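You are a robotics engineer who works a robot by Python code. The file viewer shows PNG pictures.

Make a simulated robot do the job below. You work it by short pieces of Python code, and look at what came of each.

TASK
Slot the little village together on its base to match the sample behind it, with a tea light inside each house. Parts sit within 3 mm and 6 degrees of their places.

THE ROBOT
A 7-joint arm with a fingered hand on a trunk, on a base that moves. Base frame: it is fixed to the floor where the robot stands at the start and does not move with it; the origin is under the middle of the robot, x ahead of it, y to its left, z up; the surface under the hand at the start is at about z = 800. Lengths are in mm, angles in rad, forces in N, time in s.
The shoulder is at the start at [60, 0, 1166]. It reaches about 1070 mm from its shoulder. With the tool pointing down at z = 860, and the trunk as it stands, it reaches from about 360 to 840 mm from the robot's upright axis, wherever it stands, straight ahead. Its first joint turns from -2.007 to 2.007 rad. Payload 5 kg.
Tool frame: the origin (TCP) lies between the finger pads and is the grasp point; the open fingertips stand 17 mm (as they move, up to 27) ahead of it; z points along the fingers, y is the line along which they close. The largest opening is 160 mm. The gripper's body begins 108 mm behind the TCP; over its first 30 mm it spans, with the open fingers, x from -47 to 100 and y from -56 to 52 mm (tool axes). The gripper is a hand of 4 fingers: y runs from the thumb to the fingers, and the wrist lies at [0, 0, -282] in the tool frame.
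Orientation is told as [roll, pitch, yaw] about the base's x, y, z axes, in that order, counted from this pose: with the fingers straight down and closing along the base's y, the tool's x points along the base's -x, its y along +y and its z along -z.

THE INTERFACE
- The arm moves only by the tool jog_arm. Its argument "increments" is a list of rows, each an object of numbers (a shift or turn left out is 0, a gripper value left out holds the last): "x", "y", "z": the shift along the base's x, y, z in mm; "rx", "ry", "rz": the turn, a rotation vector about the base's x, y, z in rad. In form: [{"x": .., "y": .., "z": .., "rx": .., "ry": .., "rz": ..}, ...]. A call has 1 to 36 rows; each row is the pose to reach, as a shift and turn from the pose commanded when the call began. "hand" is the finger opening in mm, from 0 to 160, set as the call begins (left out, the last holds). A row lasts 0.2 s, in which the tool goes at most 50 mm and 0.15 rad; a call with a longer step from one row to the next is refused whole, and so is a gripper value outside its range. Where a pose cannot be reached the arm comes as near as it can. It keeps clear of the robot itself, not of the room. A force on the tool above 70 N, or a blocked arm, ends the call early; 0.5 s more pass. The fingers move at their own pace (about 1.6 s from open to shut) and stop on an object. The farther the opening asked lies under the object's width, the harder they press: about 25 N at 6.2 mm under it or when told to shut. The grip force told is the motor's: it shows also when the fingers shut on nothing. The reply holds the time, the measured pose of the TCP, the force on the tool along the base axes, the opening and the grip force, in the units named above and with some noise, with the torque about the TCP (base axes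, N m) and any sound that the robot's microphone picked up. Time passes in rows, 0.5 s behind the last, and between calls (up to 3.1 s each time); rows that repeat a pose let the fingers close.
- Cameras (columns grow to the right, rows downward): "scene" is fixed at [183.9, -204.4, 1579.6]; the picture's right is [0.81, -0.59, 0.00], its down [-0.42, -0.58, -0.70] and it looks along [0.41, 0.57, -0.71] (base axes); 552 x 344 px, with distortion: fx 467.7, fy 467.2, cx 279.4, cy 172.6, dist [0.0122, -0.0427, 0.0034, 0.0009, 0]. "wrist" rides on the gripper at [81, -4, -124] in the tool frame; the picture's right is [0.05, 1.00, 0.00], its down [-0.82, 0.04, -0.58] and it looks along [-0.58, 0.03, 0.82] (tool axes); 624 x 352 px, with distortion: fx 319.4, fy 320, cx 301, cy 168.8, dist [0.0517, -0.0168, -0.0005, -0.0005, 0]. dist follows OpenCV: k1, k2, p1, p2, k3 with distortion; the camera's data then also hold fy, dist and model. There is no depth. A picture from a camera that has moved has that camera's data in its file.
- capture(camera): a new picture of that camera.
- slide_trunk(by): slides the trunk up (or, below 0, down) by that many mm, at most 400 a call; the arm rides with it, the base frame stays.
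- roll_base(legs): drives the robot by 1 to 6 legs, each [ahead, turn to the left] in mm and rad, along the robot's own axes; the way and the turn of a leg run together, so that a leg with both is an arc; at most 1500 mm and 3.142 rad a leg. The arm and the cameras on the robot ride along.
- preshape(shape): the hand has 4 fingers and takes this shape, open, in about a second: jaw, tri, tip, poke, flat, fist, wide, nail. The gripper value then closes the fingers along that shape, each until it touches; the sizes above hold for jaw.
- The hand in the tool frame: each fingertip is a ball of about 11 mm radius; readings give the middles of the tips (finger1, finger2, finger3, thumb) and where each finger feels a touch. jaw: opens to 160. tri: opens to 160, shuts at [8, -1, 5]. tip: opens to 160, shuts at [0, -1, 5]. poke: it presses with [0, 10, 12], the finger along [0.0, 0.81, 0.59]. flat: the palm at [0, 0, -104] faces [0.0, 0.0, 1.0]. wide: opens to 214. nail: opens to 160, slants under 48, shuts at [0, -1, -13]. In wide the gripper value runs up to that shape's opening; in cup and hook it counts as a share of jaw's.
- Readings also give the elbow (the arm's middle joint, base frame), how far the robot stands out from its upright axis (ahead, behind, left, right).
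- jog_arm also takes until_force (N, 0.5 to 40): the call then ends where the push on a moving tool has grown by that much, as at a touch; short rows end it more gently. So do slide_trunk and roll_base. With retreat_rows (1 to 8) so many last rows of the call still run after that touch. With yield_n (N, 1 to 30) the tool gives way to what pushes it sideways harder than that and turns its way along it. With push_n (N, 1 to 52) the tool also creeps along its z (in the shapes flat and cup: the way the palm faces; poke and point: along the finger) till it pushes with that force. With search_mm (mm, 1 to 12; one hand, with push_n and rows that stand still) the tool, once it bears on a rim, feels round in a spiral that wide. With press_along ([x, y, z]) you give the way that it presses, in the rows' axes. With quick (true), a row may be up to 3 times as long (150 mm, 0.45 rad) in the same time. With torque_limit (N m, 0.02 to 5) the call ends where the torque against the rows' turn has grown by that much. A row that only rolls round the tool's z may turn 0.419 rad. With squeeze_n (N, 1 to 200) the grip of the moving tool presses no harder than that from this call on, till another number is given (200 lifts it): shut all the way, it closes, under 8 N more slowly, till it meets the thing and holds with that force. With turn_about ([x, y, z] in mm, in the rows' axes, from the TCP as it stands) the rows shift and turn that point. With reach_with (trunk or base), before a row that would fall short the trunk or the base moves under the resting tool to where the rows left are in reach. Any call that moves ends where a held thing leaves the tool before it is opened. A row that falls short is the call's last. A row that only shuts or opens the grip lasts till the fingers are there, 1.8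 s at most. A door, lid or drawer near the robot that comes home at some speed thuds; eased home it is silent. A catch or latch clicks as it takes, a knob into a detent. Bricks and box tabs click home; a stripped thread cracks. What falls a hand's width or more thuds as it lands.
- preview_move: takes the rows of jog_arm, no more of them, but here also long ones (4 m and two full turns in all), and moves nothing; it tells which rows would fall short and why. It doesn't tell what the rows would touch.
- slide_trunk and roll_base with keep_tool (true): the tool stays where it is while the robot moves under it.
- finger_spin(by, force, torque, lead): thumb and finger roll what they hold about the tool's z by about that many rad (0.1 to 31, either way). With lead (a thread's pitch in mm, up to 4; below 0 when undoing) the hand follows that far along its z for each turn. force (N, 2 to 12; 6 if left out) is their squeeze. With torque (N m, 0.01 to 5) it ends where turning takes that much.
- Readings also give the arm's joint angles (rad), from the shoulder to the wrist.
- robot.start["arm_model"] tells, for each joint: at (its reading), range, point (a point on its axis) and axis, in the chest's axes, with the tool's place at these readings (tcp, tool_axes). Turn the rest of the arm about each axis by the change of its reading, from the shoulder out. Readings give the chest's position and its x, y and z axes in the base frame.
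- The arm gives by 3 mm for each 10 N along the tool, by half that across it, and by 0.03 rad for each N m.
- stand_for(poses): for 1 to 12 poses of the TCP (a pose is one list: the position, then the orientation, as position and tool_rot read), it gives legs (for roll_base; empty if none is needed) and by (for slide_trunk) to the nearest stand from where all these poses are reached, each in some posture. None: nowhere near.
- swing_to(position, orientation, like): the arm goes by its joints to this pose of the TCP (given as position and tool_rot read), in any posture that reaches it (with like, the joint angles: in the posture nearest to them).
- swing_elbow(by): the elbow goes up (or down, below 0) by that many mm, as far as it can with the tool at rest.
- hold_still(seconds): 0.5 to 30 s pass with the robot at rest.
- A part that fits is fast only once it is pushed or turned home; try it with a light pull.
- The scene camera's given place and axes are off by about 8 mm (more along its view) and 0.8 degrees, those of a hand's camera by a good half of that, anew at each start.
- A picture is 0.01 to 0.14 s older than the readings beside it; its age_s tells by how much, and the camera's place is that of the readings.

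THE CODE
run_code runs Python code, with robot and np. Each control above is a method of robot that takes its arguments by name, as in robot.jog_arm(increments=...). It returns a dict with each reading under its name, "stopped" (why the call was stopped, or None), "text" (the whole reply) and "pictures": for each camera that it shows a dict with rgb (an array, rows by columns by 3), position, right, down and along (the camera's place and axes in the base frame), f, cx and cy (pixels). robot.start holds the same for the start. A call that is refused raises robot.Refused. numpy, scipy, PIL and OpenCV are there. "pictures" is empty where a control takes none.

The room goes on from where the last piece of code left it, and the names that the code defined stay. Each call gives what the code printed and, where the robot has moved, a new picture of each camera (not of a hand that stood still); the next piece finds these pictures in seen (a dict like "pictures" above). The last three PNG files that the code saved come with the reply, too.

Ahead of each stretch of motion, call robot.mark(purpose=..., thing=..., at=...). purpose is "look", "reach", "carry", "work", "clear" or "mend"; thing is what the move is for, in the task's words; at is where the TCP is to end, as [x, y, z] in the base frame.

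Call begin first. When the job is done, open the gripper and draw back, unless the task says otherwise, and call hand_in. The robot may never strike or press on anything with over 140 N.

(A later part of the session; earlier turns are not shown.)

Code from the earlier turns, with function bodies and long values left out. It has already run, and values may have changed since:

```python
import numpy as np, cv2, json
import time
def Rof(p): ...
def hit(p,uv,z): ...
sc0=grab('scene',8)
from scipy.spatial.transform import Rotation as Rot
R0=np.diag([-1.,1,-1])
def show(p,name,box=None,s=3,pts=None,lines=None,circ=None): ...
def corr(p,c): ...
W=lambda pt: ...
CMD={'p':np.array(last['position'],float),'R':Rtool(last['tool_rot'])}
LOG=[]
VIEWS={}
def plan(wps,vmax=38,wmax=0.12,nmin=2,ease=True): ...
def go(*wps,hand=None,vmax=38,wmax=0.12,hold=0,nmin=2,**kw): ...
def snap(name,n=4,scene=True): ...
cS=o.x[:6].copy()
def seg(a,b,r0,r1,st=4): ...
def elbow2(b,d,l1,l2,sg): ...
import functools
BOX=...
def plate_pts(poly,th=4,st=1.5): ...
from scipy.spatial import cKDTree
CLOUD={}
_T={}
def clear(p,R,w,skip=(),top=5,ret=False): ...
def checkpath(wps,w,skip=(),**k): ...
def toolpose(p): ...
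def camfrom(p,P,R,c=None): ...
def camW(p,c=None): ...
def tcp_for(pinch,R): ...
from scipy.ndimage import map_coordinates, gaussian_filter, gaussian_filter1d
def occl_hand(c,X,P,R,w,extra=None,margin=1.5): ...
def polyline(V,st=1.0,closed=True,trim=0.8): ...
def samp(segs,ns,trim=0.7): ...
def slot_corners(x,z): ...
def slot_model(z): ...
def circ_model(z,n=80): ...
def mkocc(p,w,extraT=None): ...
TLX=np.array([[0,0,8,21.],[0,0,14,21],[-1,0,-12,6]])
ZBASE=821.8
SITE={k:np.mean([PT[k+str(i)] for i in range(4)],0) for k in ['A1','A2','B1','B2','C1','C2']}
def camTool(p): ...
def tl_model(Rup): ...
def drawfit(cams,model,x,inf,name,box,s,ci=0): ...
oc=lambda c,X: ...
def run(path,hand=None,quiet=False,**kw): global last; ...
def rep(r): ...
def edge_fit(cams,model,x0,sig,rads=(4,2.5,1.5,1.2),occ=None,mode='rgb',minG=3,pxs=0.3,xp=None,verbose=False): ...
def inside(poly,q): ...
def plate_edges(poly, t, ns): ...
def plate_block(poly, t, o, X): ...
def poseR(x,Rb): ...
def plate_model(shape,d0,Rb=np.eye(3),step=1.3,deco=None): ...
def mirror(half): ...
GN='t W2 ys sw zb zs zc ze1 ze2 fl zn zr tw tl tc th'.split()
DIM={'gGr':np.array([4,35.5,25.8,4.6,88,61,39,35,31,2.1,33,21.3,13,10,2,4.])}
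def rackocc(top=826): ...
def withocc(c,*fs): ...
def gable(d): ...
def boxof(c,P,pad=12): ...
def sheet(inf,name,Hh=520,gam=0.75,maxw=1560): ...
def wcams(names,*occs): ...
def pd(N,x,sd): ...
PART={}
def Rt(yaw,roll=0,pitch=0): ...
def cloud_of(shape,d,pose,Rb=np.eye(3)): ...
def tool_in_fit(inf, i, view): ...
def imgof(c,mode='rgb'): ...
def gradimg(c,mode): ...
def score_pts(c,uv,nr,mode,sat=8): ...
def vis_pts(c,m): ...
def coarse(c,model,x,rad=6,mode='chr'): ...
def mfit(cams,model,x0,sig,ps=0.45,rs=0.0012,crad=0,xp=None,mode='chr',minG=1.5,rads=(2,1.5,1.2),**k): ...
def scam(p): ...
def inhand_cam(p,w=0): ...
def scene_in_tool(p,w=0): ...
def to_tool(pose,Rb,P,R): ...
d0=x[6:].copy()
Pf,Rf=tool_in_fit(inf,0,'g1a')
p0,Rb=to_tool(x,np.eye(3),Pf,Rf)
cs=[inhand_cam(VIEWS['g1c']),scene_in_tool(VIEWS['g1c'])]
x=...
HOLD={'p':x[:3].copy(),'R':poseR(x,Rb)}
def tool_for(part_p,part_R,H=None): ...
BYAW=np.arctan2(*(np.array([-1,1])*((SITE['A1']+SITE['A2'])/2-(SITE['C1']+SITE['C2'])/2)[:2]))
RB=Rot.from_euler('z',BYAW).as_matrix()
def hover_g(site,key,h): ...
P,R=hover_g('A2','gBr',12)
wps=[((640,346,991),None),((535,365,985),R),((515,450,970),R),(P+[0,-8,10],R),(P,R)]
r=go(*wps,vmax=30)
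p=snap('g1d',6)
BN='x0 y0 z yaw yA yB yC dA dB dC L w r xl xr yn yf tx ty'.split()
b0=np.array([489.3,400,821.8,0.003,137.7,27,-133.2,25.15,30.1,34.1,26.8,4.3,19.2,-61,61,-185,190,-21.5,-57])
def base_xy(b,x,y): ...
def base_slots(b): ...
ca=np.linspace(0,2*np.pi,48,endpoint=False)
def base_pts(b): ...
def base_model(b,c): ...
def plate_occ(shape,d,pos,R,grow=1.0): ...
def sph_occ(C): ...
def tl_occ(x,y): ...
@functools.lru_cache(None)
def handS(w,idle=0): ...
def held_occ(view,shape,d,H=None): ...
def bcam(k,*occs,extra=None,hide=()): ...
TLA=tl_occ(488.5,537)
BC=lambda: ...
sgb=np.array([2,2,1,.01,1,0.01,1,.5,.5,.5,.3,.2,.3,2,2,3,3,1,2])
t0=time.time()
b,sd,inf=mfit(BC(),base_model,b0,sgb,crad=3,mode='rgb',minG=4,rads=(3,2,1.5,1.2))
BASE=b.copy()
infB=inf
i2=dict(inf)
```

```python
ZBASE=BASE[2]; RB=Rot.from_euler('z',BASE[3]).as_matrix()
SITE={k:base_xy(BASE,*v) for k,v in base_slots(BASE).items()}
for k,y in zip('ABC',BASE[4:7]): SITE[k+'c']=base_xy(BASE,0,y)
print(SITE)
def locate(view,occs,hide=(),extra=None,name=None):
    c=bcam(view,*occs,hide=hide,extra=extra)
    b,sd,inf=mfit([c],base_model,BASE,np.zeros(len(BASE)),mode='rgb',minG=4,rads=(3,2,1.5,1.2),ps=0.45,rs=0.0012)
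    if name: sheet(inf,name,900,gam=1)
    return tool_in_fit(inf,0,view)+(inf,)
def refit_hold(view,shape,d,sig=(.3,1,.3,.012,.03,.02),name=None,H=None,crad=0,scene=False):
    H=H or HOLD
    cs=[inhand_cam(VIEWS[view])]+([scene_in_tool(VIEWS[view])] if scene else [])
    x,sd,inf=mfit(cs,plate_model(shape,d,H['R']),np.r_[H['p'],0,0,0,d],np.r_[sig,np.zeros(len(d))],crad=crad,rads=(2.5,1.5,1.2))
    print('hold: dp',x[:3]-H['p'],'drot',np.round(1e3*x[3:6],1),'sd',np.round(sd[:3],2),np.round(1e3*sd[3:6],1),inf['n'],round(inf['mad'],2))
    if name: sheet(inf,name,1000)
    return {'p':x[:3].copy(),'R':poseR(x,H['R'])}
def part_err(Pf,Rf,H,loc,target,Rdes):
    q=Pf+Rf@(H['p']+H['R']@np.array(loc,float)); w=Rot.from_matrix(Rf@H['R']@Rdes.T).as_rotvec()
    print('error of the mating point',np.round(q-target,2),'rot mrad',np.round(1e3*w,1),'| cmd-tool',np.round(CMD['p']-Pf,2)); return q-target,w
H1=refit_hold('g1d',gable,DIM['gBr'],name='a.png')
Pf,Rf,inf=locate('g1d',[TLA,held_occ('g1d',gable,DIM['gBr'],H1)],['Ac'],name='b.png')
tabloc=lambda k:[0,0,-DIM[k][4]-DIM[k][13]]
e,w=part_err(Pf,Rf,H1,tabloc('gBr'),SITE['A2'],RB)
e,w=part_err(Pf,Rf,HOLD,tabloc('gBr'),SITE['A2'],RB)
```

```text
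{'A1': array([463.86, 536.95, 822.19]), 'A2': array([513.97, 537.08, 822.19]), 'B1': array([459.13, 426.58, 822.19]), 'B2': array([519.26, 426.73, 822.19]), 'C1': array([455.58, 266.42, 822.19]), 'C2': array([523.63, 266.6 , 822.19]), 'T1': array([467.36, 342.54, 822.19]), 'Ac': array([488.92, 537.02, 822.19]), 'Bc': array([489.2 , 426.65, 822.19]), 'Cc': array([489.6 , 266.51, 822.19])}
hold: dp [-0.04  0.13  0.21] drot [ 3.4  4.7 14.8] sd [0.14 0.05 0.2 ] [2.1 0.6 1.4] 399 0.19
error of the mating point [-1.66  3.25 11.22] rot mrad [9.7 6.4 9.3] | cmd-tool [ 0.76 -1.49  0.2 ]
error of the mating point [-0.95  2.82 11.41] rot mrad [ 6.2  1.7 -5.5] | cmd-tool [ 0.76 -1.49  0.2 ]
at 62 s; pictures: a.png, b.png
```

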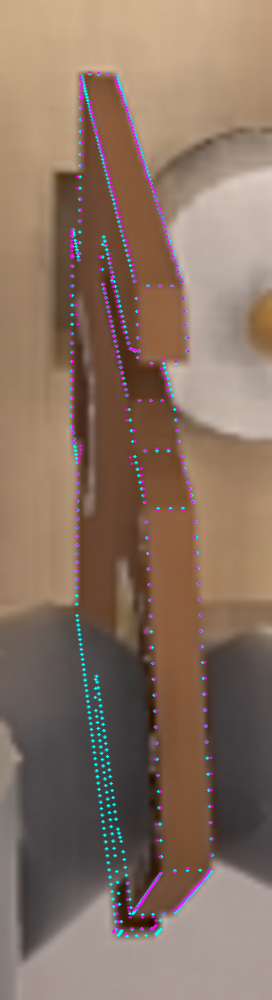

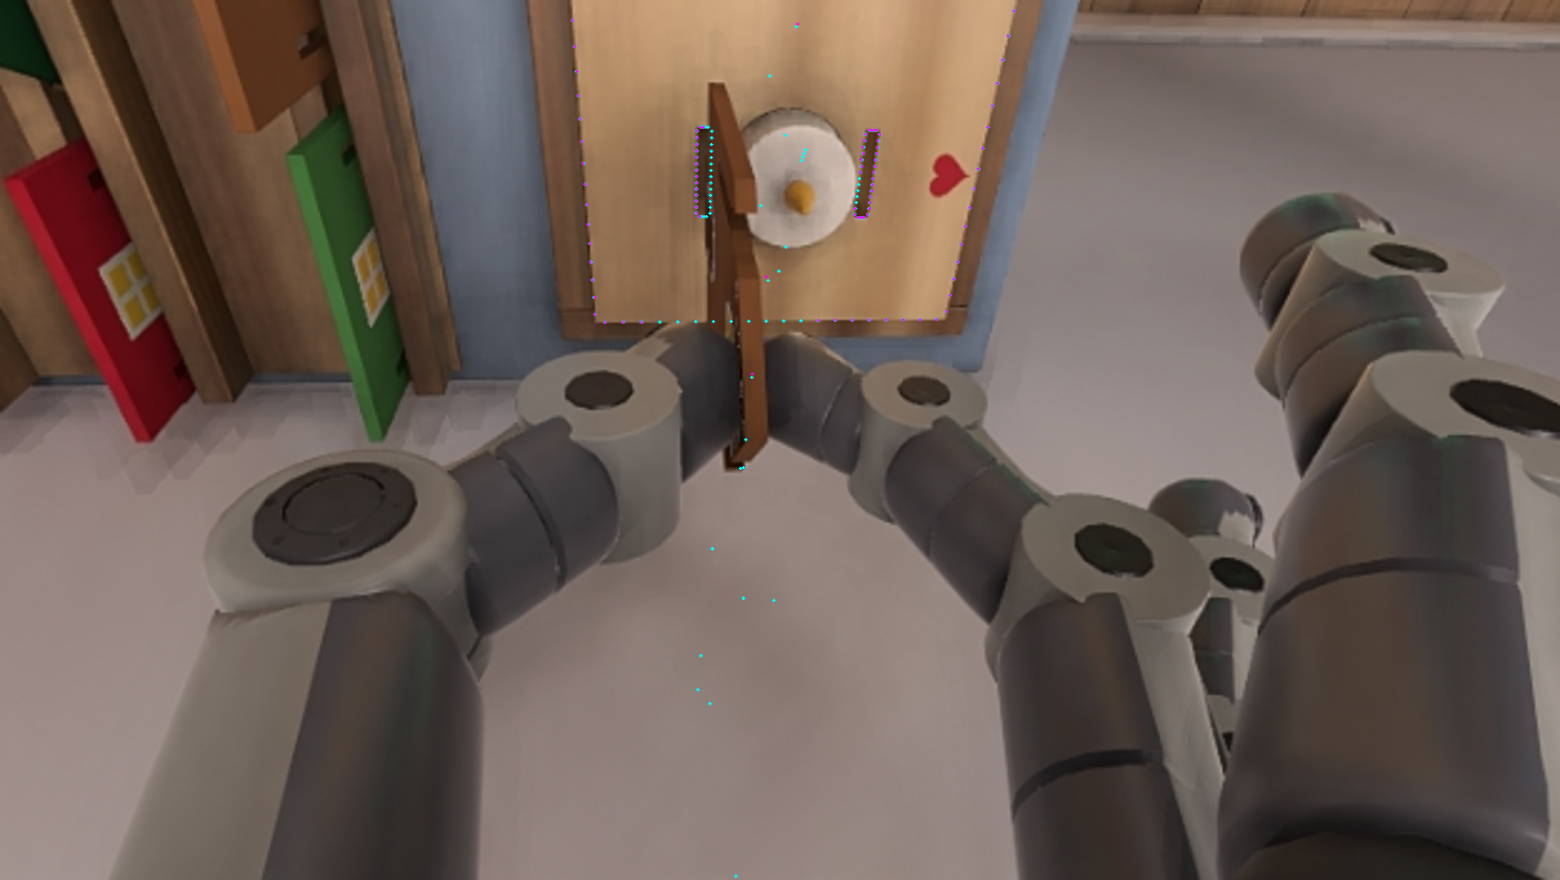

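```python
def proj(p,X):
    X=np.array(X,float).reshape(-1,3)
    c=(X-np.array(p['position']))@Rof(p).T
    z=np.where(c[:,2]>1,c[:,2],1e-3); x=c[:,0]/z; y=c[:,1]/z
    k1,k2,p1,p2,k3=p['dist']; r2=np.minimum(x*x+y*y,1.8)
    f=1+k1*r2+k2*r2*r2
    xd=x*f+2*p1*x*y*(r2<1.8)+p2*(r2+2*x*x)*(r2<1.8); yd=y*f+p1*(r2+2*y*y)*(r2<1.8)+2*p2*x*y*(r2<1.8)
    return np.c_[xd*p['f']+p['cx'],yd*p['fy']+p['cy']]
def corrected(H,loc,e,w,h,gain=1.0):
    l=H['p']+H['R']@np.array(loc,float); q=CMD['p']+CMD['R']@l
    R=Rot.from_rotvec(-np.array(w)).as_matrix()@CMD['R']; d=-np.array(e)*[gain,gain,1]+[0,0,h]
    return q+d-R@l,R
HOLD=H1; e,w=part_err(Pf,Rf,HOLD,tabloc('gBr'),SITE['A2'],RB)
P,R=corrected(HOLD,tabloc('gBr'),e,w,2.5)
r=run([(P+[0,0,6],R),(P+[0,0,3],R),(P+[0,0,1],R),(P,R)])
p=snap('g1e',6,False)
HOLD=refit_hold('g1e',gable,DIM['gBr'])
Pf,Rf,inf=locate('g1e',[TLA,held_occ('g1e',gable,DIM['gBr'])],['Ac'])
e,w=part_err(Pf,Rf,HOLD,tabloc('gBr'),SITE['A2'],RB)
show(p,'a.png',(255,20,365,130),10)
```

```text
error of the mating point [-1.66  3.25 11.22] rot mrad [9.7 6.4 9.3] | cmd-tool [ 0.76 -1.49  0.2 ]
t 63.0 pos [514.8, 535.0, 930.9] F [-0.8, 0.4, -0.1] T [0.0, 0.03, 0.0] w 0.0 g 25.3 | err [-0.5 -0.2  0.9] [10.  1. -7.] q [-0.17  0.75  0.73  1.75 -0.8   1.09 -2.33]
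   > touch: [-, [0.5, 1.3, 5.2], -, [-0.5, -2.5, 4.6]]
hold: dp [-0.07 -0.    0.09] drot [-0.9 -1.8 -2.4] sd [0.14 0.05 0.19] [2.  0.7 1.5] 401 0.19
error of the mating point [ 0.03 -0.18  2.13] rot mrad [ 3.6 -2.3 -3. ] | cmd-tool [ 1.   -0.87  0.48]
at 63 s; pictures: scene, wrist, a.png
```

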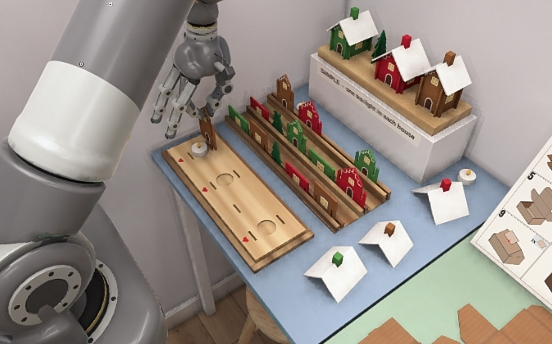

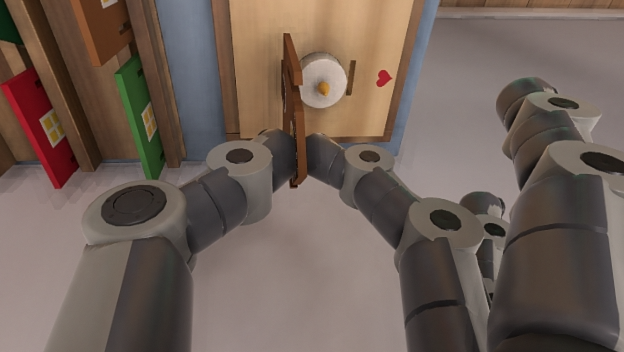

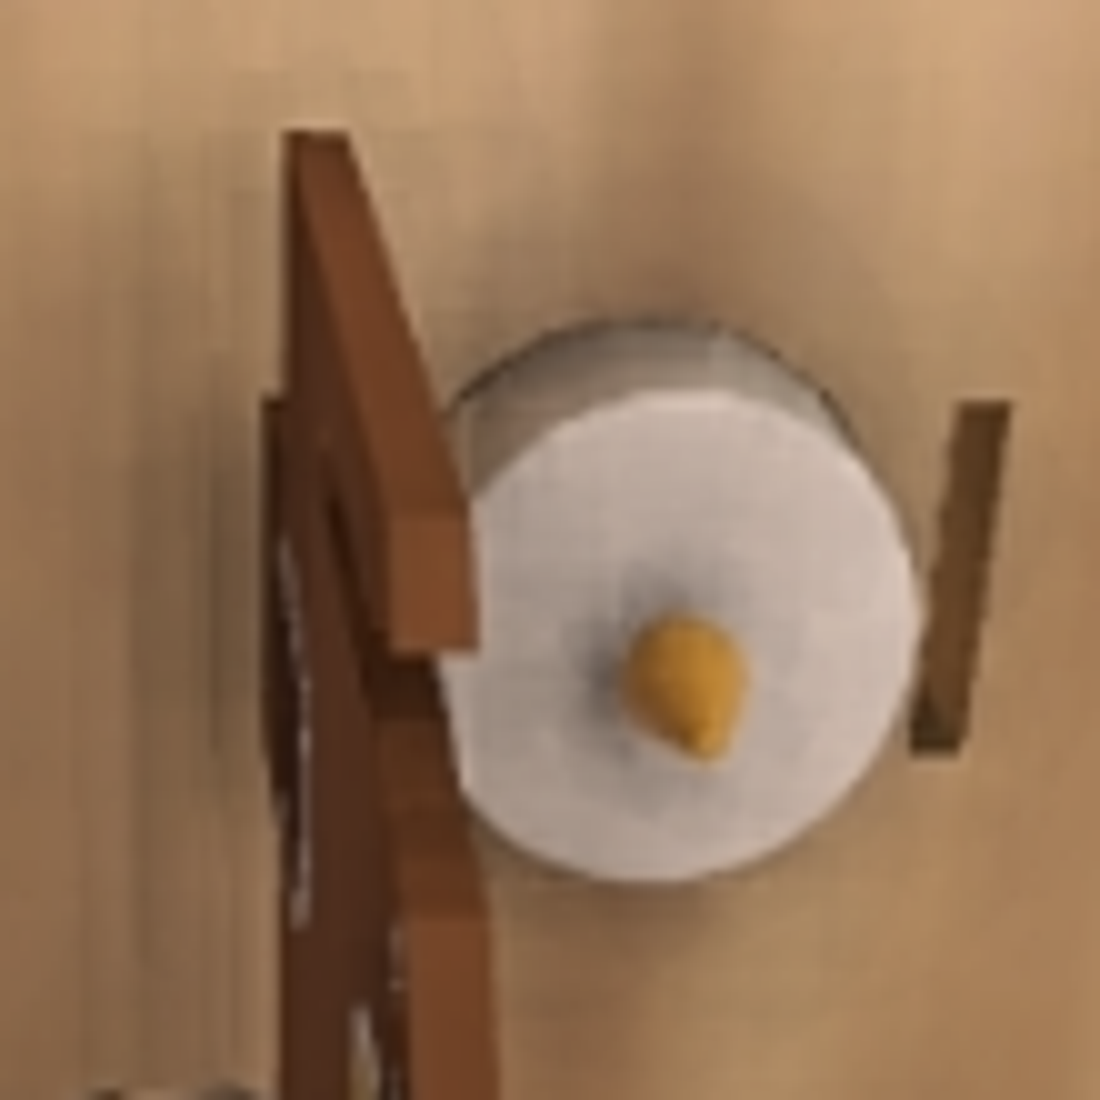

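```python
P=CMD['p'].copy(); R=CMD['R']; z0=e[2]
zs=[1,1.8,2.6,3.4,4.4,6,8,10,12,14,15.5,17]
r=run([(P+[0,0.1,-z],R) for z in zs],until_force=1.5)
print('went',P[2]-CMD['p'][2],'tab depth',P[2]-CMD['p'][2]-z0)
p=snap('g1f',6,False)
H2=refit_hold('g1f',gable,DIM['gBr'])
Pf,Rf,inf=locate('g1f',[TLA,held_occ('g1f',gable,DIM['gBr'],H2)],['Ac'])
e,w=part_err(Pf,Rf,H2,tabloc('gBr'),SITE['A2'],RB)
show(p,'a.png',(255,20,365,130),8)
```

```text
t 66.4 pos [514.9, 536.0, 913.7] F [0.4, 0.4, 1.5] T [0.03, 0.01, 0.04] w 0.0 g 25.1 | err [-0.4  0.7  0. ] [ 3. -3. -7.] q [-0.19  0.77  0.71  1.75 -0.81  1.06 -2.3 ]
   > touch: [-, [0.1, 3.1, 5.3], -, [-0.1, -2.1, 3.6]]
   > stopped in row 12: the force on the tool changed by as much as was asked; the commanded pose now lies on the row's line, as far along as the tool got
went 16.348644470920135 tab depth 14.220203973496268
hold: dp [0.1  0.01 0.14] drot [16.9  2.8  0.4] sd [0.15 0.05 0.2 ] [2.  0.7 1.4] 402 0.19
error of the mating point [ -0.06   0.65 -14.52] rot mrad [12.5 -2.3 -2.1] | cmd-tool [ 1.02 -0.55  0.64]
at 66 s; pictures: scene, wrist, a.png
```

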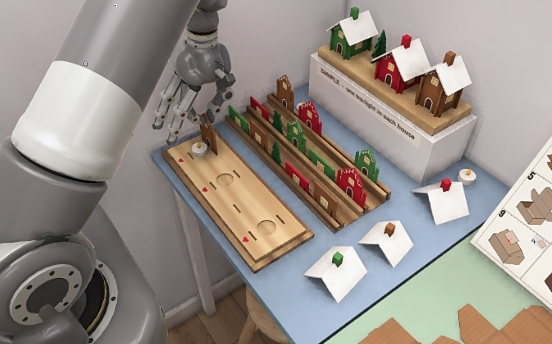

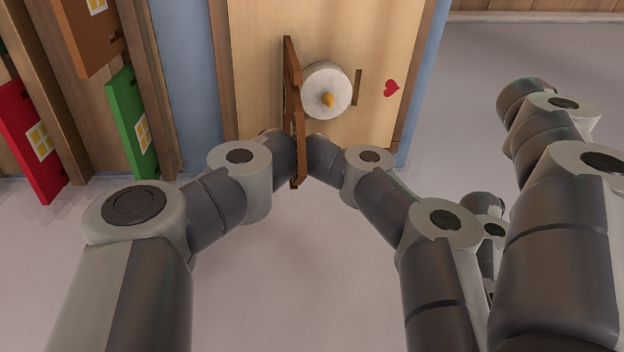

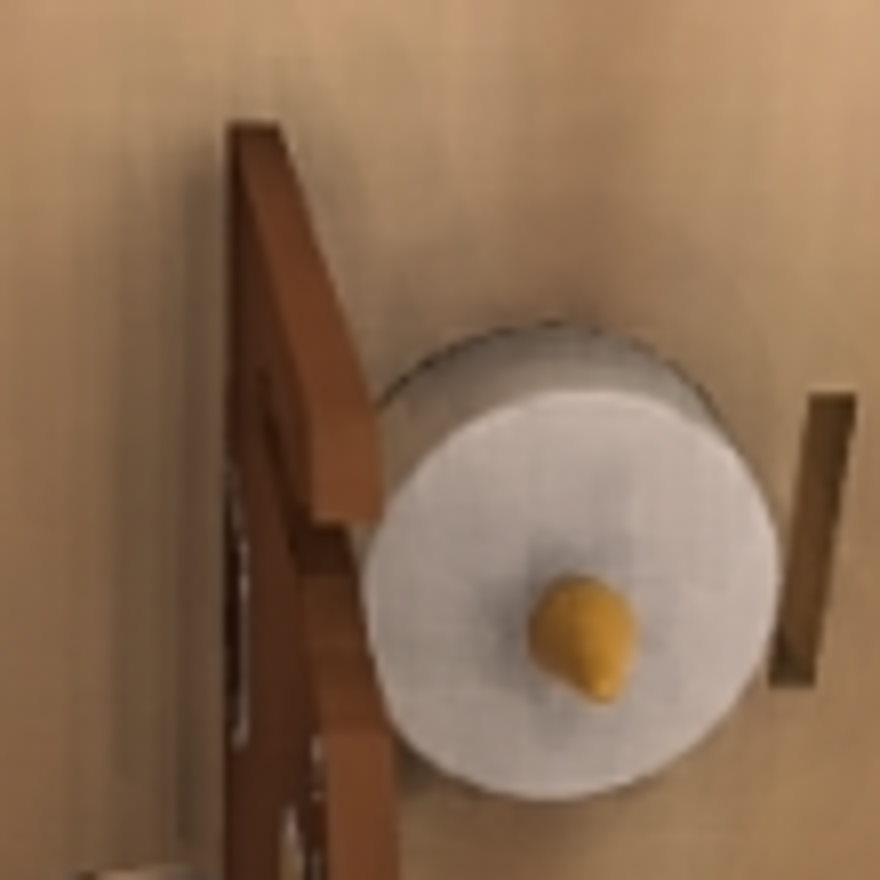

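```python
PLACED={}
robot.mark(purpose='clear',thing='brown gable wall',at=(CMD['p']+[0,0,45]).tolist())
P=CMD['p'].copy(); R=CMD['R']
r=run([(P,R)]*2+plan([(P+[0,0,20],R),(P+[0,0,45],R)],vmax=20),hand=16); print(r['fingertips'])
p=snap('g1g',6)
def fit_placed(views,shape,key,pose0,Rb,occs=(),sig=(.5,.5,.5,.01,.03,.01),dsig=None,name=None,hide=('Ac',),crad=2):
    cs=[]
    for v in views:
        Pf,Rf,_=locate(v,list(occs)+[plate_occ(shape,DIM[key],pose0,Rb)],hide)
        c=camfrom(VIEWS[v],Pf,Rf); c['occ']=(lambda P,R,w:lambda c,X:occl_hand(c,X,P,R,w)|(X[:,2]<ZBASE-0.3))(Pf,Rf,VIEWS[v]['rd']['width']); c['ps']=0.12; c['rs']=3e-4; cs.append(c)
    d=DIM[key]; x,sd,inf=mfit(cs,plate_model(shape,d,Rb),np.r_[pose0,0,0,0,d],np.r_[sig,np.zeros(len(d)) if dsig is None else dsig],crad=crad,rads=(2.5,1.5,1.2))
    print('placed d',np.round(x[:3]-pose0,2),'rot',np.round(1e3*x[3:6],1),'sd',np.round(sd[:3],2),np.round(1e3*sd[3:6],1),inf['n'],round(inf['mad'],2))
    if name: sheet(inf,name,800)
    return x,sd
x,sd=fit_placed(['g1g'],gable,'gBr',SITE['A2']+[0,0,DIM['gBr'][4]],RB,[TLA],name='a.png')
show(p['scene'],'b.png',(150,70,260,180),9)
```

```text
t 69.1 pos [514.8, 535.6, 957.0] F [0.3, 0.7, 0.0] T [-0.03, -0.03, 0.03] w 16.1 g 0.0 | err [-0.5  0.3 -1.7] [ 3. -3. -7.] q [-0.16  0.7   0.75  1.74 -0.79  1.15 -2.36]
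[[29.4, 124.3, -14.8], [0.0, 17.8, 5.4], [-29.8, 122.4, -11.7], [-0.4, -20.6, 3.6]]
placed d [ 0.07 -0.14 -0.69] rot [-2.8 -0.4  0.8] sd [0.14 0.22 0.36] [3.6 1.3 1.4] 422 0.22
at 69 s; pictures: scene, wrist, a.png, b.png
```

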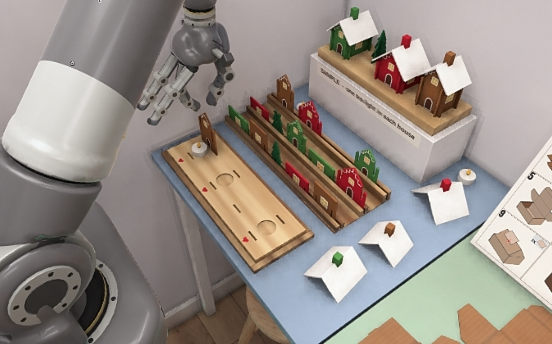

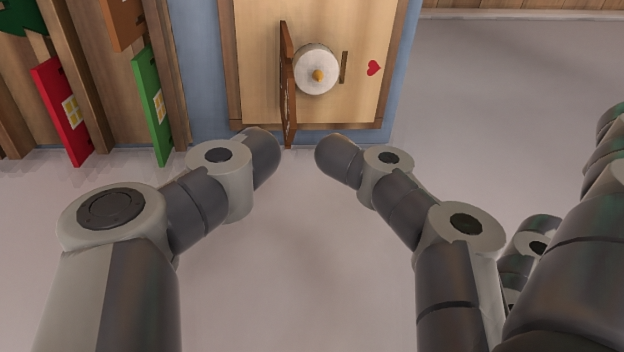

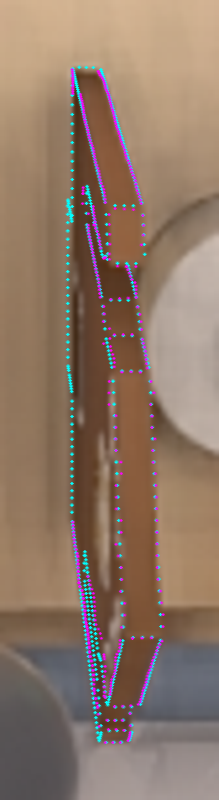

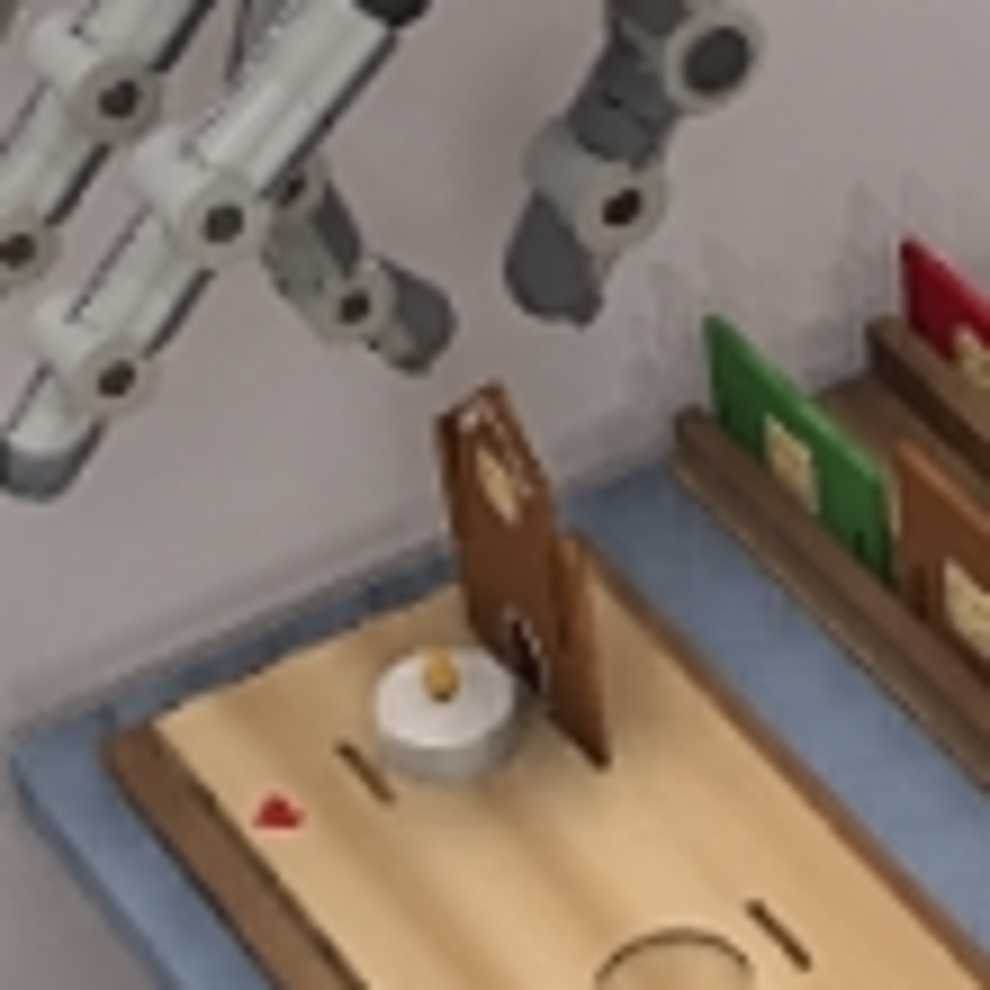

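```python
def place_record(name,shape,key,pos,R):
    PLACED[name]=(shape,key,np.array(pos,float),R.copy()); CLOUD[name]=plate_pts(shape(DIM[key]),4)@R.T+pos
place_record('A2',gable,'gBr',x[:3],poseR(x,RB))
def placed_occs(skip=()): return [plate_occ(s,DIM[k],p,R) for n,(s,k,p,R) in PLACED.items() if n not in skip]
def fit_rack(views,name,shape,key,Rb=np.eye(3),dsig=None,sig=(1.5,2,1.5,.008,.02,.01),png='a.png',crad=5,others=(),Hh=900):
    d=DIM[key]; cs=wcams(views,rackocc(),*others)
    x,sd,inf=mfit(cs,plate_model(shape,d,Rb),np.r_[PART[name],d],np.r_[sig,np.zeros(len(d)) if dsig is None else dsig],crad=crad)
    print(name,np.round(x[:3],2),'rot',np.round(1e3*x[3:6]),'sd',np.round(sd[:3],2),inf['n'],round(inf['mad'],2),'nuis',np.round(inf['x'][len(x):].reshape(-1,6)[:,:3],1).tolist())
    if dsig is not None: print('dims',np.round(x[6:],2),np.round(sd[6:],2))
    if png: sheet(inf,png,Hh)
    Pf,Rf=tool_in_fit(inf,0,views[0]); return x,Pf,Rf
PART['gBrF']=np.array([744.7,550,922.3,0,0,0])
x,Pf,Rf=fit_rack(['g1h','g1c','v1'],'gBrF',gable,'gBr',sig=(1.5,5,1,.008,.02,.01),png=None); PART['gBrF']=x[:6].copy()
R=Rt(90,6); PIN=x[:3]-[0,0,18]
robot.mark(purpose='reach',thing='brown gable wall',at=tcp_for(PIN,R).tolist())
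wps=[((560,540,968),R),((700,548,968),R),(tcp_for(PIN+[0,0,40],R),R)]
checkpath(wps,16); print(clear(tcp_for(PIN,R),R,16))
r=go(*wps,hand=16)
p=snap('g2h',6,False)
x,Pf,Rf=fit_rack(['g2h','g1c'],'gBrF',gable,'gBr',sig=(1.5,3,.5,.008,.02,.01),Hh=700); print(CMD['p']-Pf)
```

```text
gBrF [744.06 552.93 922.71] rot [-5. -1.  2.] sd [0.37 0.75 0.58] 831 0.22 nuis [[-0.0, 0.1, 0.0], [-0.4, 0.1, 0.1], [0.3, -0.2, -0.0]]
clear: [('gBrF', (15.1, 'tipT', [738.0, 552.0, 954.0])), ('A2', (21.1, 'tipF', [519.0, 536.0, 960.0])), ('wallL', (27.1, 'body', [745.0, 553.0, 950.0])), ('smpbase', (41.4, 'thumb', [745.0, 553.0, 950.0])), ('smp', (48.0, 'thumb', [745.0, 553.0, 950.0]))]
[(4.1, 'gBrF', 'tipT'), (27.0, 'smpbase', 'thumb'), (27.1, 'wallL', 'body'), (27.9, 'ped', 'thumb'), (39.2, 'tree1', 'idleS')]
t 71.4 pos [744.2, 553.5, 949.2] F [-0.1, 0.3, -0.4] T [-0.04, 0.0, 0.02] w 16.1 g 0.0 | err [-0.4  0.6 -0.5] [-0. -1. -3.] q [-0.35  1.19  0.55  0.7  -0.98  1.72 -2.97]
gBrF [744.29 553.3  922.58] rot [-4. -4. -3.] sd [0.37 0.48 0.37] 693 0.25 nuis [[0.3, -0.1, -0.1], [-0.3, 0.1, 0.0]]
[ 1.37 -1.19  1.03]
at 71 s; pictures: scene, wrist, a.png
```

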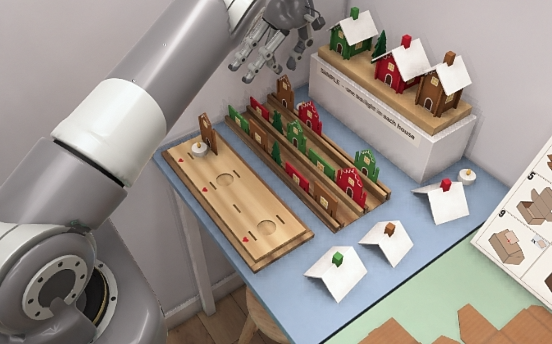

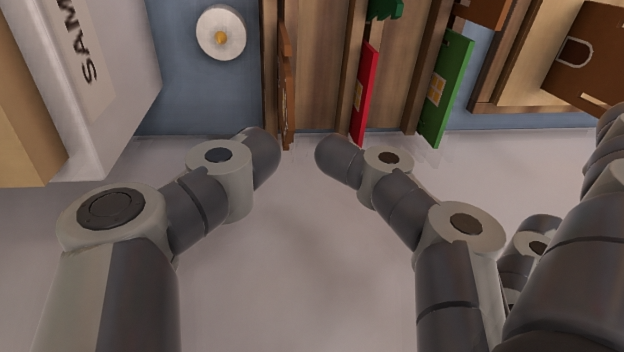

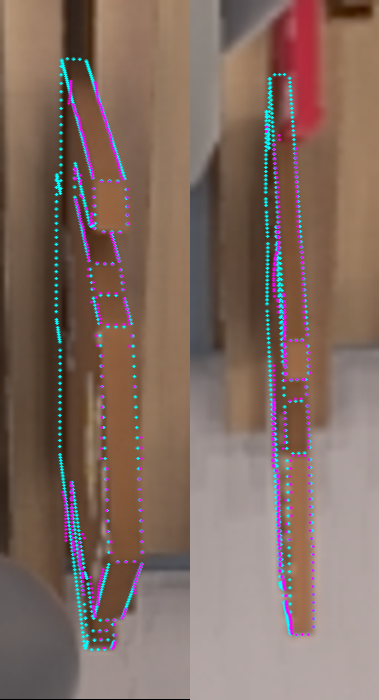

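```python
def grip(name,shape,key,pose,Rb,PIN,Pf,tag,w=14,squeeze=200,R=None):
    off=CMD['p']-Pf; off[2]=0.3; R=CMD['R'] if R is None else R
    r=go((tcp_for(PIN,R)+off,R),hand=w,vmax=20,quiet=True)
    if r['stopped']: rep(r); raise Exception('stopped')
    snap(tag+'a',4,False); d=DIM[key]
    x,sd,inf=mfit(wcams([tag+'a'],rackocc()),plate_model(shape,d,Rb),np.r_[pose,d],np.r_[.7,.7,.3,.004,.01,.006,np.zeros(len(d))],crad=3)
    Pf,Rf=tool_in_fit(inf,0,tag+'a'); p0,Rh=to_tool(x,Rb,Pf,Rf); print('pinch point in tool',np.round(p0+Rh@Rb.T@(np.array(PIN)-pose[:3]),2),inf['n'],round(inf['mad'],2))
    r=go((CMD['p'],None),hand=0,squeeze_n=squeeze,nmin=2); print(r['fingertips'])
    CLOUD.pop(name,None); return {'p':p0,'R':Rh}
HOLD=grip('gBrF',gable,'gBr',x[:6],np.eye(3),x[:3]-[0,0,18],Pf,'g2')
robot.mark(purpose='carry',thing='brown gable wall',at=[464,537,914])
P=CMD['p'].copy()
r=go((P+[0,0,35],None),(P+[-2,0,85],None),vmax=22)
p=snap('g2c',6,True)
HOLD=refit_hold('g2c',gable,DIM['gBr'],sig=(.4,1,.4,.012,.04,.03),crad=3,name='a.png')
print(HOLD)
```

```text
pinch point in tool [-0.43  1.21  4.58] 340 0.22
t 74.0 pos [746.2, 551.6, 908.0] F [-0.4, 0.3, -0.2] T [0.03, 0.03, -0.04] w 0.5 g 24.9 | err [ 0.  -0.5 -1.9] [ 1. -1. -3.] q [-0.35  1.24  0.55  0.7  -0.96  1.65 -2.94]
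   > mean force: [-0.12, 0.09, 0.23]
   > touch: [-, [0.0, 3.1, 4.9], -, [0.0, -1.1, 4.8]]
[[30.1, 111.5, -4.1], [0.0, 10.1, 5.8], [-29.5, 111.7, -5.0], [0.0, -10.6, 2.5]]
t 75.7 pos [743.8, 550.9, 995.1] F [0.3, -0.4, -0.4] T [-0.03, -0.02, 0.0] w 0.5 g 24.6 | err [-0.4 -1.2  0.2] [ 1. -2. -3.] q [-0.33  1.16  0.65  0.64 -1.11  1.84 -3.02]
   > touch: [-, [0.1, 3.5, 4.7], -, [0.4, -0.6, 3.8]]
hold: dp [-0.25 -0.48 -0.54] drot [ 1.1 -4.  -4.5] sd [0.19 0.05 0.24] [2.2 0.8 1.6] 405 0.25
{'p': array([ -0.77,   2.69, -13.86]), 'R': array([[ 0.  , -1.  , -0.  ],
       [-0.99, -0.  ,  0.11],
       [-0.11,  0.  , -0.99]])}
at 76 s; pictures: scene, wrist, a.png
```

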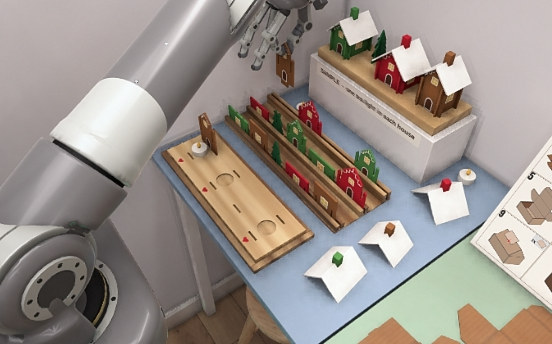

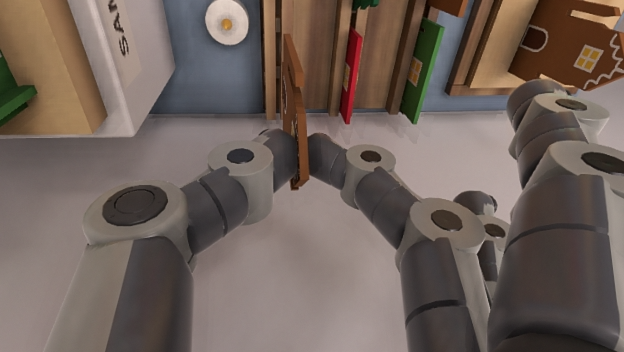

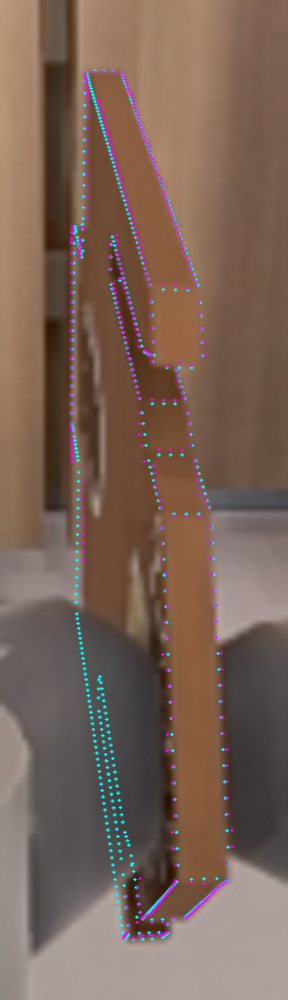

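```python
def check2(wps,w,shape=None,key=None,skip=(),H=None):
    H=H or HOLD; path=plan(wps,vmax=8,wmax=0.05); worst={}
    hp=None if shape is None else (plate_pts(shape(DIM[key]),4)[::3] if callable(shape) else shape)@H['R'].T+H['p']
    for p,R in path:
        for d,n,l in clear(p,R,w,skip=skip,top=6):
            if n not in worst or d<worst[n][0]: worst[n]=(d,l,np.round(p).astype(int).tolist())
        if hp is not None:
            X=hp@R.T+p
            for n,c in CLOUD.items():
                if n in skip: continue
                if n not in _T or _T[n][0] is not c: _T[n]=(c,cKDTree(c))
                d=round(float(_T[n][1].query(X,distance_upper_bound=40)[0].min()),1); k='part:'+n
                if k not in worst or d<worst[k][0]: worst[k]=(d,np.round(p).astype(int).tolist())
            for n,(lo,hi) in BOX.items():
                q=np.maximum(np.array(lo)-X,X-np.array(hi)); d=round(float((np.linalg.norm(np.maximum(q,0),axis=1)+np.minimum(q.max(1),0)).min()),1); k='part:'+n
                if k not in worst or d<worst[k][0]: worst[k]=(d,np.round(p).astype(int).tolist())
    o=sorted(worst.items(),key=lambda a:a[1][0])[:5]; print('clear:',o); return o[0][1][0]
def ff(P,R,dp,dw): return P+np.array(dp),Rot.from_rotvec(-np.array(dw)*1e-3).as_matrix()@R
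P,R=ff(*hover_g('A1','gBr',8),(0.8,-0.8,0.3),(7,0,-6))
wps=[((640,545,1030),R),((520,538,1048),R),((470,537,1030),R),(P+[0,0,40],R),(P,R)]
check2(wps,0,gable,'gBr')
r=go(*wps,vmax=30)
def measure_tab(view,key,site,shape=gable,occs=None,hide=('Ac',),png='a.png'):
    global HOLD
    p=snap(view,6,False)
    HOLD=refit_hold(view,shape,DIM[key],name=png)
    Pf,Rf,inf=locate(view,TLS+placed_occs()+[held_occ(view,shape,DIM[key])],hide)
    print('base fit',inf['n'],round(inf['mad'],2),np.round(inf['x'][-6:-3],2))
    return part_err(Pf,Rf,HOLD,tabloc(key),SITE[site],RB)
TLS=[TLA]
e,w=measure_tab('g2d','gBr','A1')
```

```text
clear: [('part:tlA', (4.1, [466, 535, 937])), ('part:base', (8.6, [466, 535, 934])), ('part:A2', (18.0, [513, 538, 1048])), ('part:frame', (18.4, [466, 535, 934])), ('A2', (20.0, 'tipT', [466, 535, 934]))]
t 79.1 pos [464.8, 534.1, 933.2] F [0.0, -0.1, 0.1] T [0.01, 0.02, 0.0] w 0.5 g 25.2 | err [-1.  -1.3 -1.1] [  1.   1. -10.] q [-0.11  0.73  0.85  1.86 -0.86  1.08 -2.2 ]
   > touch: [-, [-0.1, 3.5, 5.3], -, [-0.3, -1.0, 3.8]]
hold: dp [ 0.01  0.04 -0.2 ] drot [1.9 1.6 7.8] sd [0.14 0.05 0.2 ] [2.1 0.7 1.4] 412 0.19
base fit 46 0.09 [-0.07 -0.41 -0.39]
error of the mating point [-1.02 -2.1   7.12] rot mrad [-4.5  2.6  5. ] | cmd-tool [1.52 0.85 1.38]
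at 79 s; pictures: scene, wrist, a.png
```

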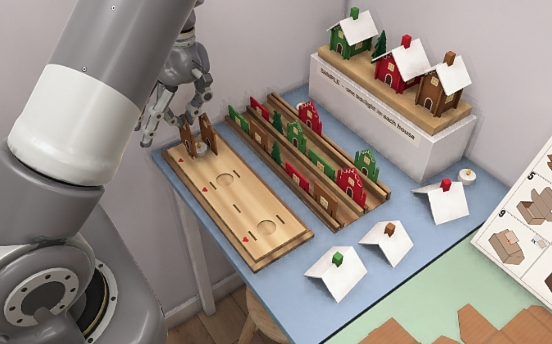

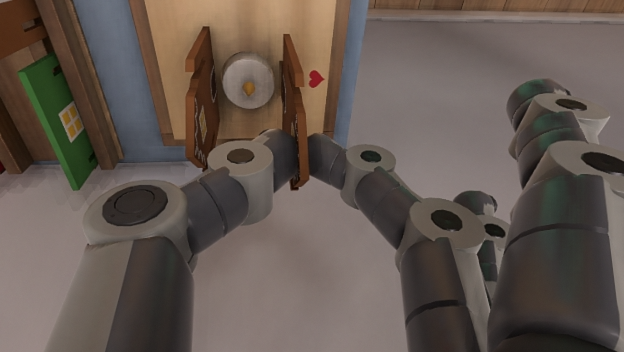

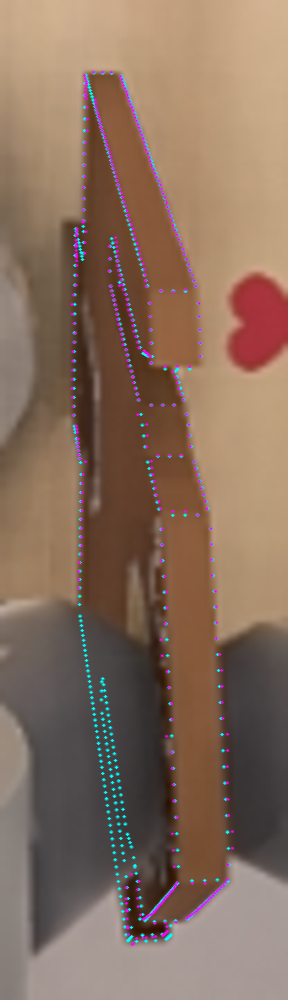

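```python
def cam_in_fit(inf,i,view): return camfrom(VIEWS[view],*tool_in_fit(inf,i,view))
def heart_contour(c,guess,n=48):
    uv=proj(c,guess)[0]; b=np.r_[uv-22,uv+22].astype(int); b[:2]=np.maximum(b[:2],0); a=c['rgbf'][b[1]:b[3],b[0]:b[2],1]
    A=cv2.resize(a,None,fx=10,fy=10,interpolation=cv2.INTER_CUBIC); ctr=((uv-b[:2])*10).astype(int)
    lo=np.median(A[ctr[1]-10:ctr[1]+10,ctr[0]-10:ctr[0]+10]); hi=np.percentile(A,70)
    cs,_=cv2.findContours((A<(lo+hi)/2).astype(np.uint8),cv2.RETR_LIST,cv2.CHAIN_APPROX_NONE)
    cs=[k for k in cs if cv2.pointPolygonTest(k,(float(ctr[0]),float(ctr[1])),False)>0]; k=min(cs,key=cv2.contourArea)[:,0].astype(float)
    k=gaussian_filter1d(k,3,axis=0,mode='wrap'); X=hit(c,(k+0.5)/10-0.5+b[:2],ZBASE)
    if np.cross(X[:,:2],np.roll(X[:,:2],-1,0)).sum()<0: X=X[::-1]
    return X
HE={}
for k,(i,v,u) in {'A':(2,'v9',(927,242)),'A_':(4,'v12',(925,270)),'B':(1,'v8',(928,178)),'C':(0,'v7',(938,58))}.items():
    c=cam_in_fit(infB,i,v); X=heart_contour(c,hit(c,W(u),ZBASE)); HE[k]=X; print(k,(X.mean(0)-SITE[k[0]+'c']),np.ptp(X,axis=0))
def resample(X,n):
    s=np.r_[0,np.cumsum(np.linalg.norm(np.diff(np.r_[X,X[:1]],axis=0),axis=1))]; t=np.linspace(0,s[-1],n,endpoint=False); Y=np.r_[X,X[:1]]
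    f=lambda t:np.c_[[np.interp(t%s[-1],s,Y[:,j]) for j in range(3)]].T
    Tn=f(t+0.3)-f(t-0.3); return f(t),Tn/np.linalg.norm(Tn,axis=1,keepdims=True)
HP,HT=zip(*[resample(HE[k],40) for k in 'ABC']); HP=np.vstack(HP); HT=np.vstack(HT)
_bp=base_pts(BASE)
def base_fixed(x,c):
    P,Tn,pol,lab=_bp
    return np.vstack([P,HP]),np.vstack([Tn,HT]),np.r_[~np.isin(lab,c.get('hide',[])),np.ones(len(HP),bool)],np.r_[pol,-np.ones(len(HP))][:,None]*np.array([.58,.58,.58])
def locate(view,occs,hide=(),extra=None,name=None,crad=0):
    c=bcam(view,*occs,hide=hide,extra=extra)
    b,sd,inf=mfit([c],base_fixed,np.zeros(3),np.zeros(3),mode='rgb',minG=4,rads=(3,2,1.5,1.2),ps=0.45,rs=0.0012)
    if name: sheet(inf,name,800,gam=1)
    return tool_in_fit(inf,0,view)+(inf,)
def remeasure(view,key,site,shape=gable,hide=('Ac',),png=None):
    Pf,Rf,inf=locate(view,TLS+placed_occs()+[held_occ(view,shape,DIM[key])],hide,name=png)
    print('base fit',inf['n'],round(inf['mad'],2),np.round(inf['x'][-6:-3],2))
    return part_err(Pf,Rf,HOLD,tabloc(key),SITE[site],RB)
e,w=remeasure('g2d','gBr','A1')
```

```text
A [-50.19   0.03  -0.  ] [11.64 13.09  0.  ]
A_ [-50.1   -0.03  -0.  ] [11.35 13.15  0.  ]
B [-50.13  -0.08  -0.  ] [11.61 13.05  0.  ]
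C [-50.03  -0.11  -0.  ] [11.63 13.13  0.  ]
base fit 87 0.09 [-0.08 -0.7  -0.32]
error of the mating point [-1.01 -1.73  7.08] rot mrad [-4.2  2.8  4.5] | cmd-tool [1.49 0.51 1.42]
at 79 s; pictures: none, as the robot has not moved
```

```python
def approach(loc,e,w,h):
    P,R=corrected(HOLD,loc,e,w,h); dz=CMD['p'][2]-P[2]
    return run([(P+[0,0,dz*f],R) for f in (0.65,0.3,0.1,0)] if dz>2.5 else [(P+[0,0,dz*0.4],R),(P,R)])
def insert_tab(e,depth=15.3,uf=2.0):
    P=CMD['p'].copy(); R=CMD['R']; z0=e[2]; dx=np.array([-e[0],-e[1],0])
    zs=[z0*0.45,z0*0.85,z0+0.4,z0+1.3,z0+3,z0+6,z0+9,z0+11.5,z0+13.2,z0+depth-0.9,z0+depth]
    r=run([(P+dx+[0,0,-z],R) for z in zs],until_force=uf)
    d=P[2]-CMD['p'][2]-z0; print('tab depth',round(d,2)); return d
r=approach(tabloc('gBr'),e,w,2.0)
e,w=measure_tab('g2e','gBr','A1',png=None)
if abs(e[0])<0.25 and abs(e[1])<0.5:
    d=insert_tab(e); e2,w2=measure_tab('g2f','gBr','A1',png=None)
```

```text
t 79.9 pos [465.5, 536.2, 928.7] F [-0.1, -1.1, 0.2] T [0.02, 0.0, 0.02] w 0.6 g 25.0 | err [-1.  -0.5 -0.5] [ 6. -2. -3.] q [-0.12  0.74  0.85  1.87 -0.86  1.06 -2.19]
   > touch: [-, [0.3, 3.6, 4.4], -, [0.0, -1.7, 4.4]]
hold: dp [ 0.12  0.01 -0.09] drot [2.1 0.6 0.9] sd [0.14 0.05 0.2 ] [2.1 0.7 1.4] 414 0.18
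base fit 74 0.07 [-0.24 -0.06 -0.54]
error of the mating point [0.8  1.3  3.19] rot mrad [ 6.2 -2.4  7.3] | cmd-tool [ 0.93 -0.25  0.32]
at 80 s; pictures: scene, wrist
```

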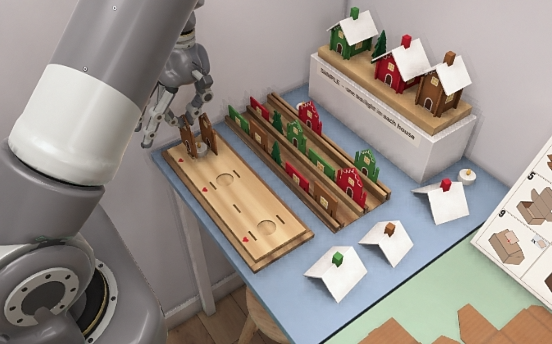

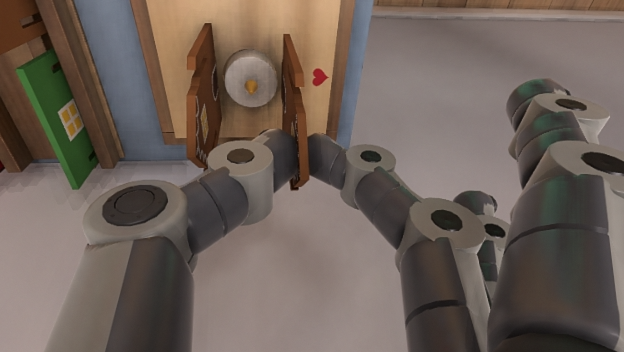

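```python
P=CMD['p']+[-0.8*e[0],-0.8*e[1],-(e[2]-1.5)]
r=run([((CMD['p']+P)/2,CMD['R']),(P,CMD['R'])])
e,w=measure_tab('g2f','gBr','A1',png=None)
if abs(e[0])<0.25 and abs(e[1])<0.5:
    d=insert_tab(e); e2,w2=measure_tab('g2g','gBr','A1',png=None)
```

```text
t 80.5 pos [465.0, 534.9, 928.4] F [-0.1, 0.5, -0.8] T [0.03, 0.03, -0.01] w 0.2 g 25.7 | err [-0.9 -0.8  0.8] [ 4. -2. -3.] q [-0.12  0.74  0.85  1.87 -0.86  1.05 -2.18]
   > touch: [-, [-0.2, 3.6, 4.4], -, [-0.6, -1.1, 3.3]]
hold: dp [-0.01  0.08 -0.02] drot [-1.6  2.1 -0.8] sd [0.14 0.05 0.19] [2.  0.7 1.4] 414 0.17
base fit 73 0.09 [ 0.31 -0.25  0.31]
error of the mating point [-0.77 -0.32  1.62] rot mrad [2.3 0.8 6.3] | cmd-tool [ 1.41 -0.08  0.22]
at 81 s; pictures: scene, wrist
```

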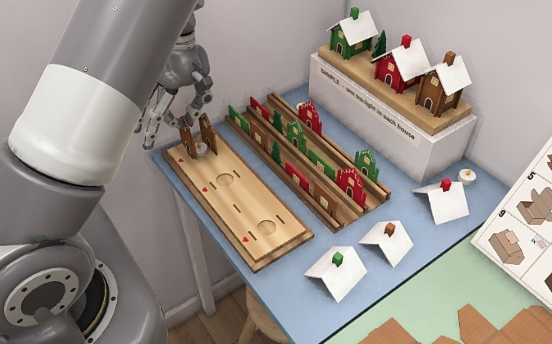

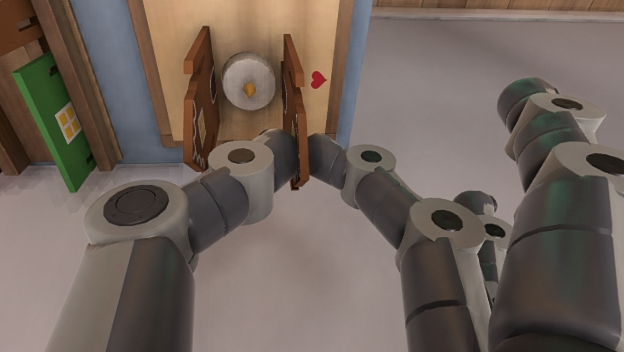

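```python
p=snap('g2f2',6,False)
def shift(a,b,box):
    A=a['rgbf'][box[1]:box[3],box[0]:box[2]].mean(2).astype(np.float32); B=b['rgbf'][box[1]:box[3],box[0]:box[2]].mean(2).astype(np.float32)
    M=np.eye(2,3,dtype=np.float32); cc,M=cv2.findTransformECC(A,B,M,cv2.MOTION_TRANSLATION,(3,60,1e-6),None,1); return M[:,2]
for a,b in [('g2d','g2e'),('g2e','g2f'),('g2f','g2f2')]: print(a,b,'heart',shift(VIEWS[a],VIEWS[b],(305,60,335,95)),'plate',shift(VIEWS[a],VIEWS[b],(278,25,304,70)))
print(p['position'],VIEWS['g2f']['position'])
Pf,Rf,inf=locate('g2f2',TLS+placed_occs()+[held_occ('g2f2',gable,DIM['gBr'])],['Ac']); e,w=part_err(Pf,Rf,HOLD,tabloc('gBr'),SITE['A1'],RB)
for l in LOG[-4:]: print(l['joint angles'],l['tool_rot'],l['chest position'],l['chest axes'])
```

```text
g2d g2e heart [ 3.69 -1.75] plate [0.03 0.13]
g2e g2f heart [-1.35  2.66] plate [ 0.38 -0.07]
g2f g2f2 heart [0.   0.01] plate [-0.   -0.01]
[ 482.4  453.6 1049.8] [ 482.4  453.6 1049.8]
error of the mating point [-0.77 -0.32  1.62] rot mrad [2.3 0.8 6.3] | cmd-tool [ 1.42 -0.08  0.22]
[-0.333, 1.164, 0.649, 0.644, -1.108, 1.845, -3.016] [0.103, -0.001, 1.568] [60.3, 166.0, 1167.0] [[1.0, 0.0039, 0.0], [-0.0039, 1.0, -0.0002], [0.0, 0.0002, 1.0]]
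[-0.113, 0.73, 0.853, 1.864, -0.86, 1.075, -2.197] [0.114, 0.002, 1.573] [60.9, 167.2, 1167.6] [[1.0, 0.0039, 0.0], [-0.0039, 1.0, -0.0001], [0.0, 0.0001, 1.0]]
[-0.117, 0.735, 0.85, 1.866, -0.864, 1.058, -2.187] [0.108, -0.007, 1.575] [61.0, 167.3, 1167.6] [[1.0, 0.0039, -0.0001], [-0.0039, 1.0, -0.0002], [0.0001, 0.0002, 1.0]]
[-0.115, 0.735, 0.848, 1.871, -0.864, 1.051, -2.183] [0.108, -0.005, 1.575] [61.0, 167.2, 1167.6] [[1.0, 0.0039, -0.0001], [-0.0039, 1.0, -0.0002], [0.0001, 0.0002, 1.0]]
at 81 s; pictures: none, as the robot has not moved
```

```python
d=insert_tab(e*[0.65,0.6,1],uf=1.5); e2,w2=measure_tab('g2g','gBr','A1',png=None)
```

```text
t 83.0 pos [465.8, 535.4, 910.5] F [-0.6, 0.2, -0.1] T [-0.01, 0.01, 0.01] w 0.2 g 24.6 | err [-0.6 -0.5 -0.1] [ 6. -2. -3.] q [-0.13  0.76  0.83  1.87 -0.88  1.02 -2.16]
   > touch: [-, [0.3, 3.0, 5.1], -, [0.1, -0.8, 4.4]]
tab depth 15.3
hold: dp [0.01 0.   0.01] drot [-0.   0.9 -2.4] sd [0.14 0.05 0.2 ] [2.  0.7 1.4] 394 0.17
base fit 72 0.07 [ 0.57  0.16 -0.07]
error of the mating point [  0.04   0.42 -14.96] rot mrad [3.3 1.1 4.2] | cmd-tool [ 1.07 -0.53 -0.13]
at 83 s; pictures: scene, wrist
```

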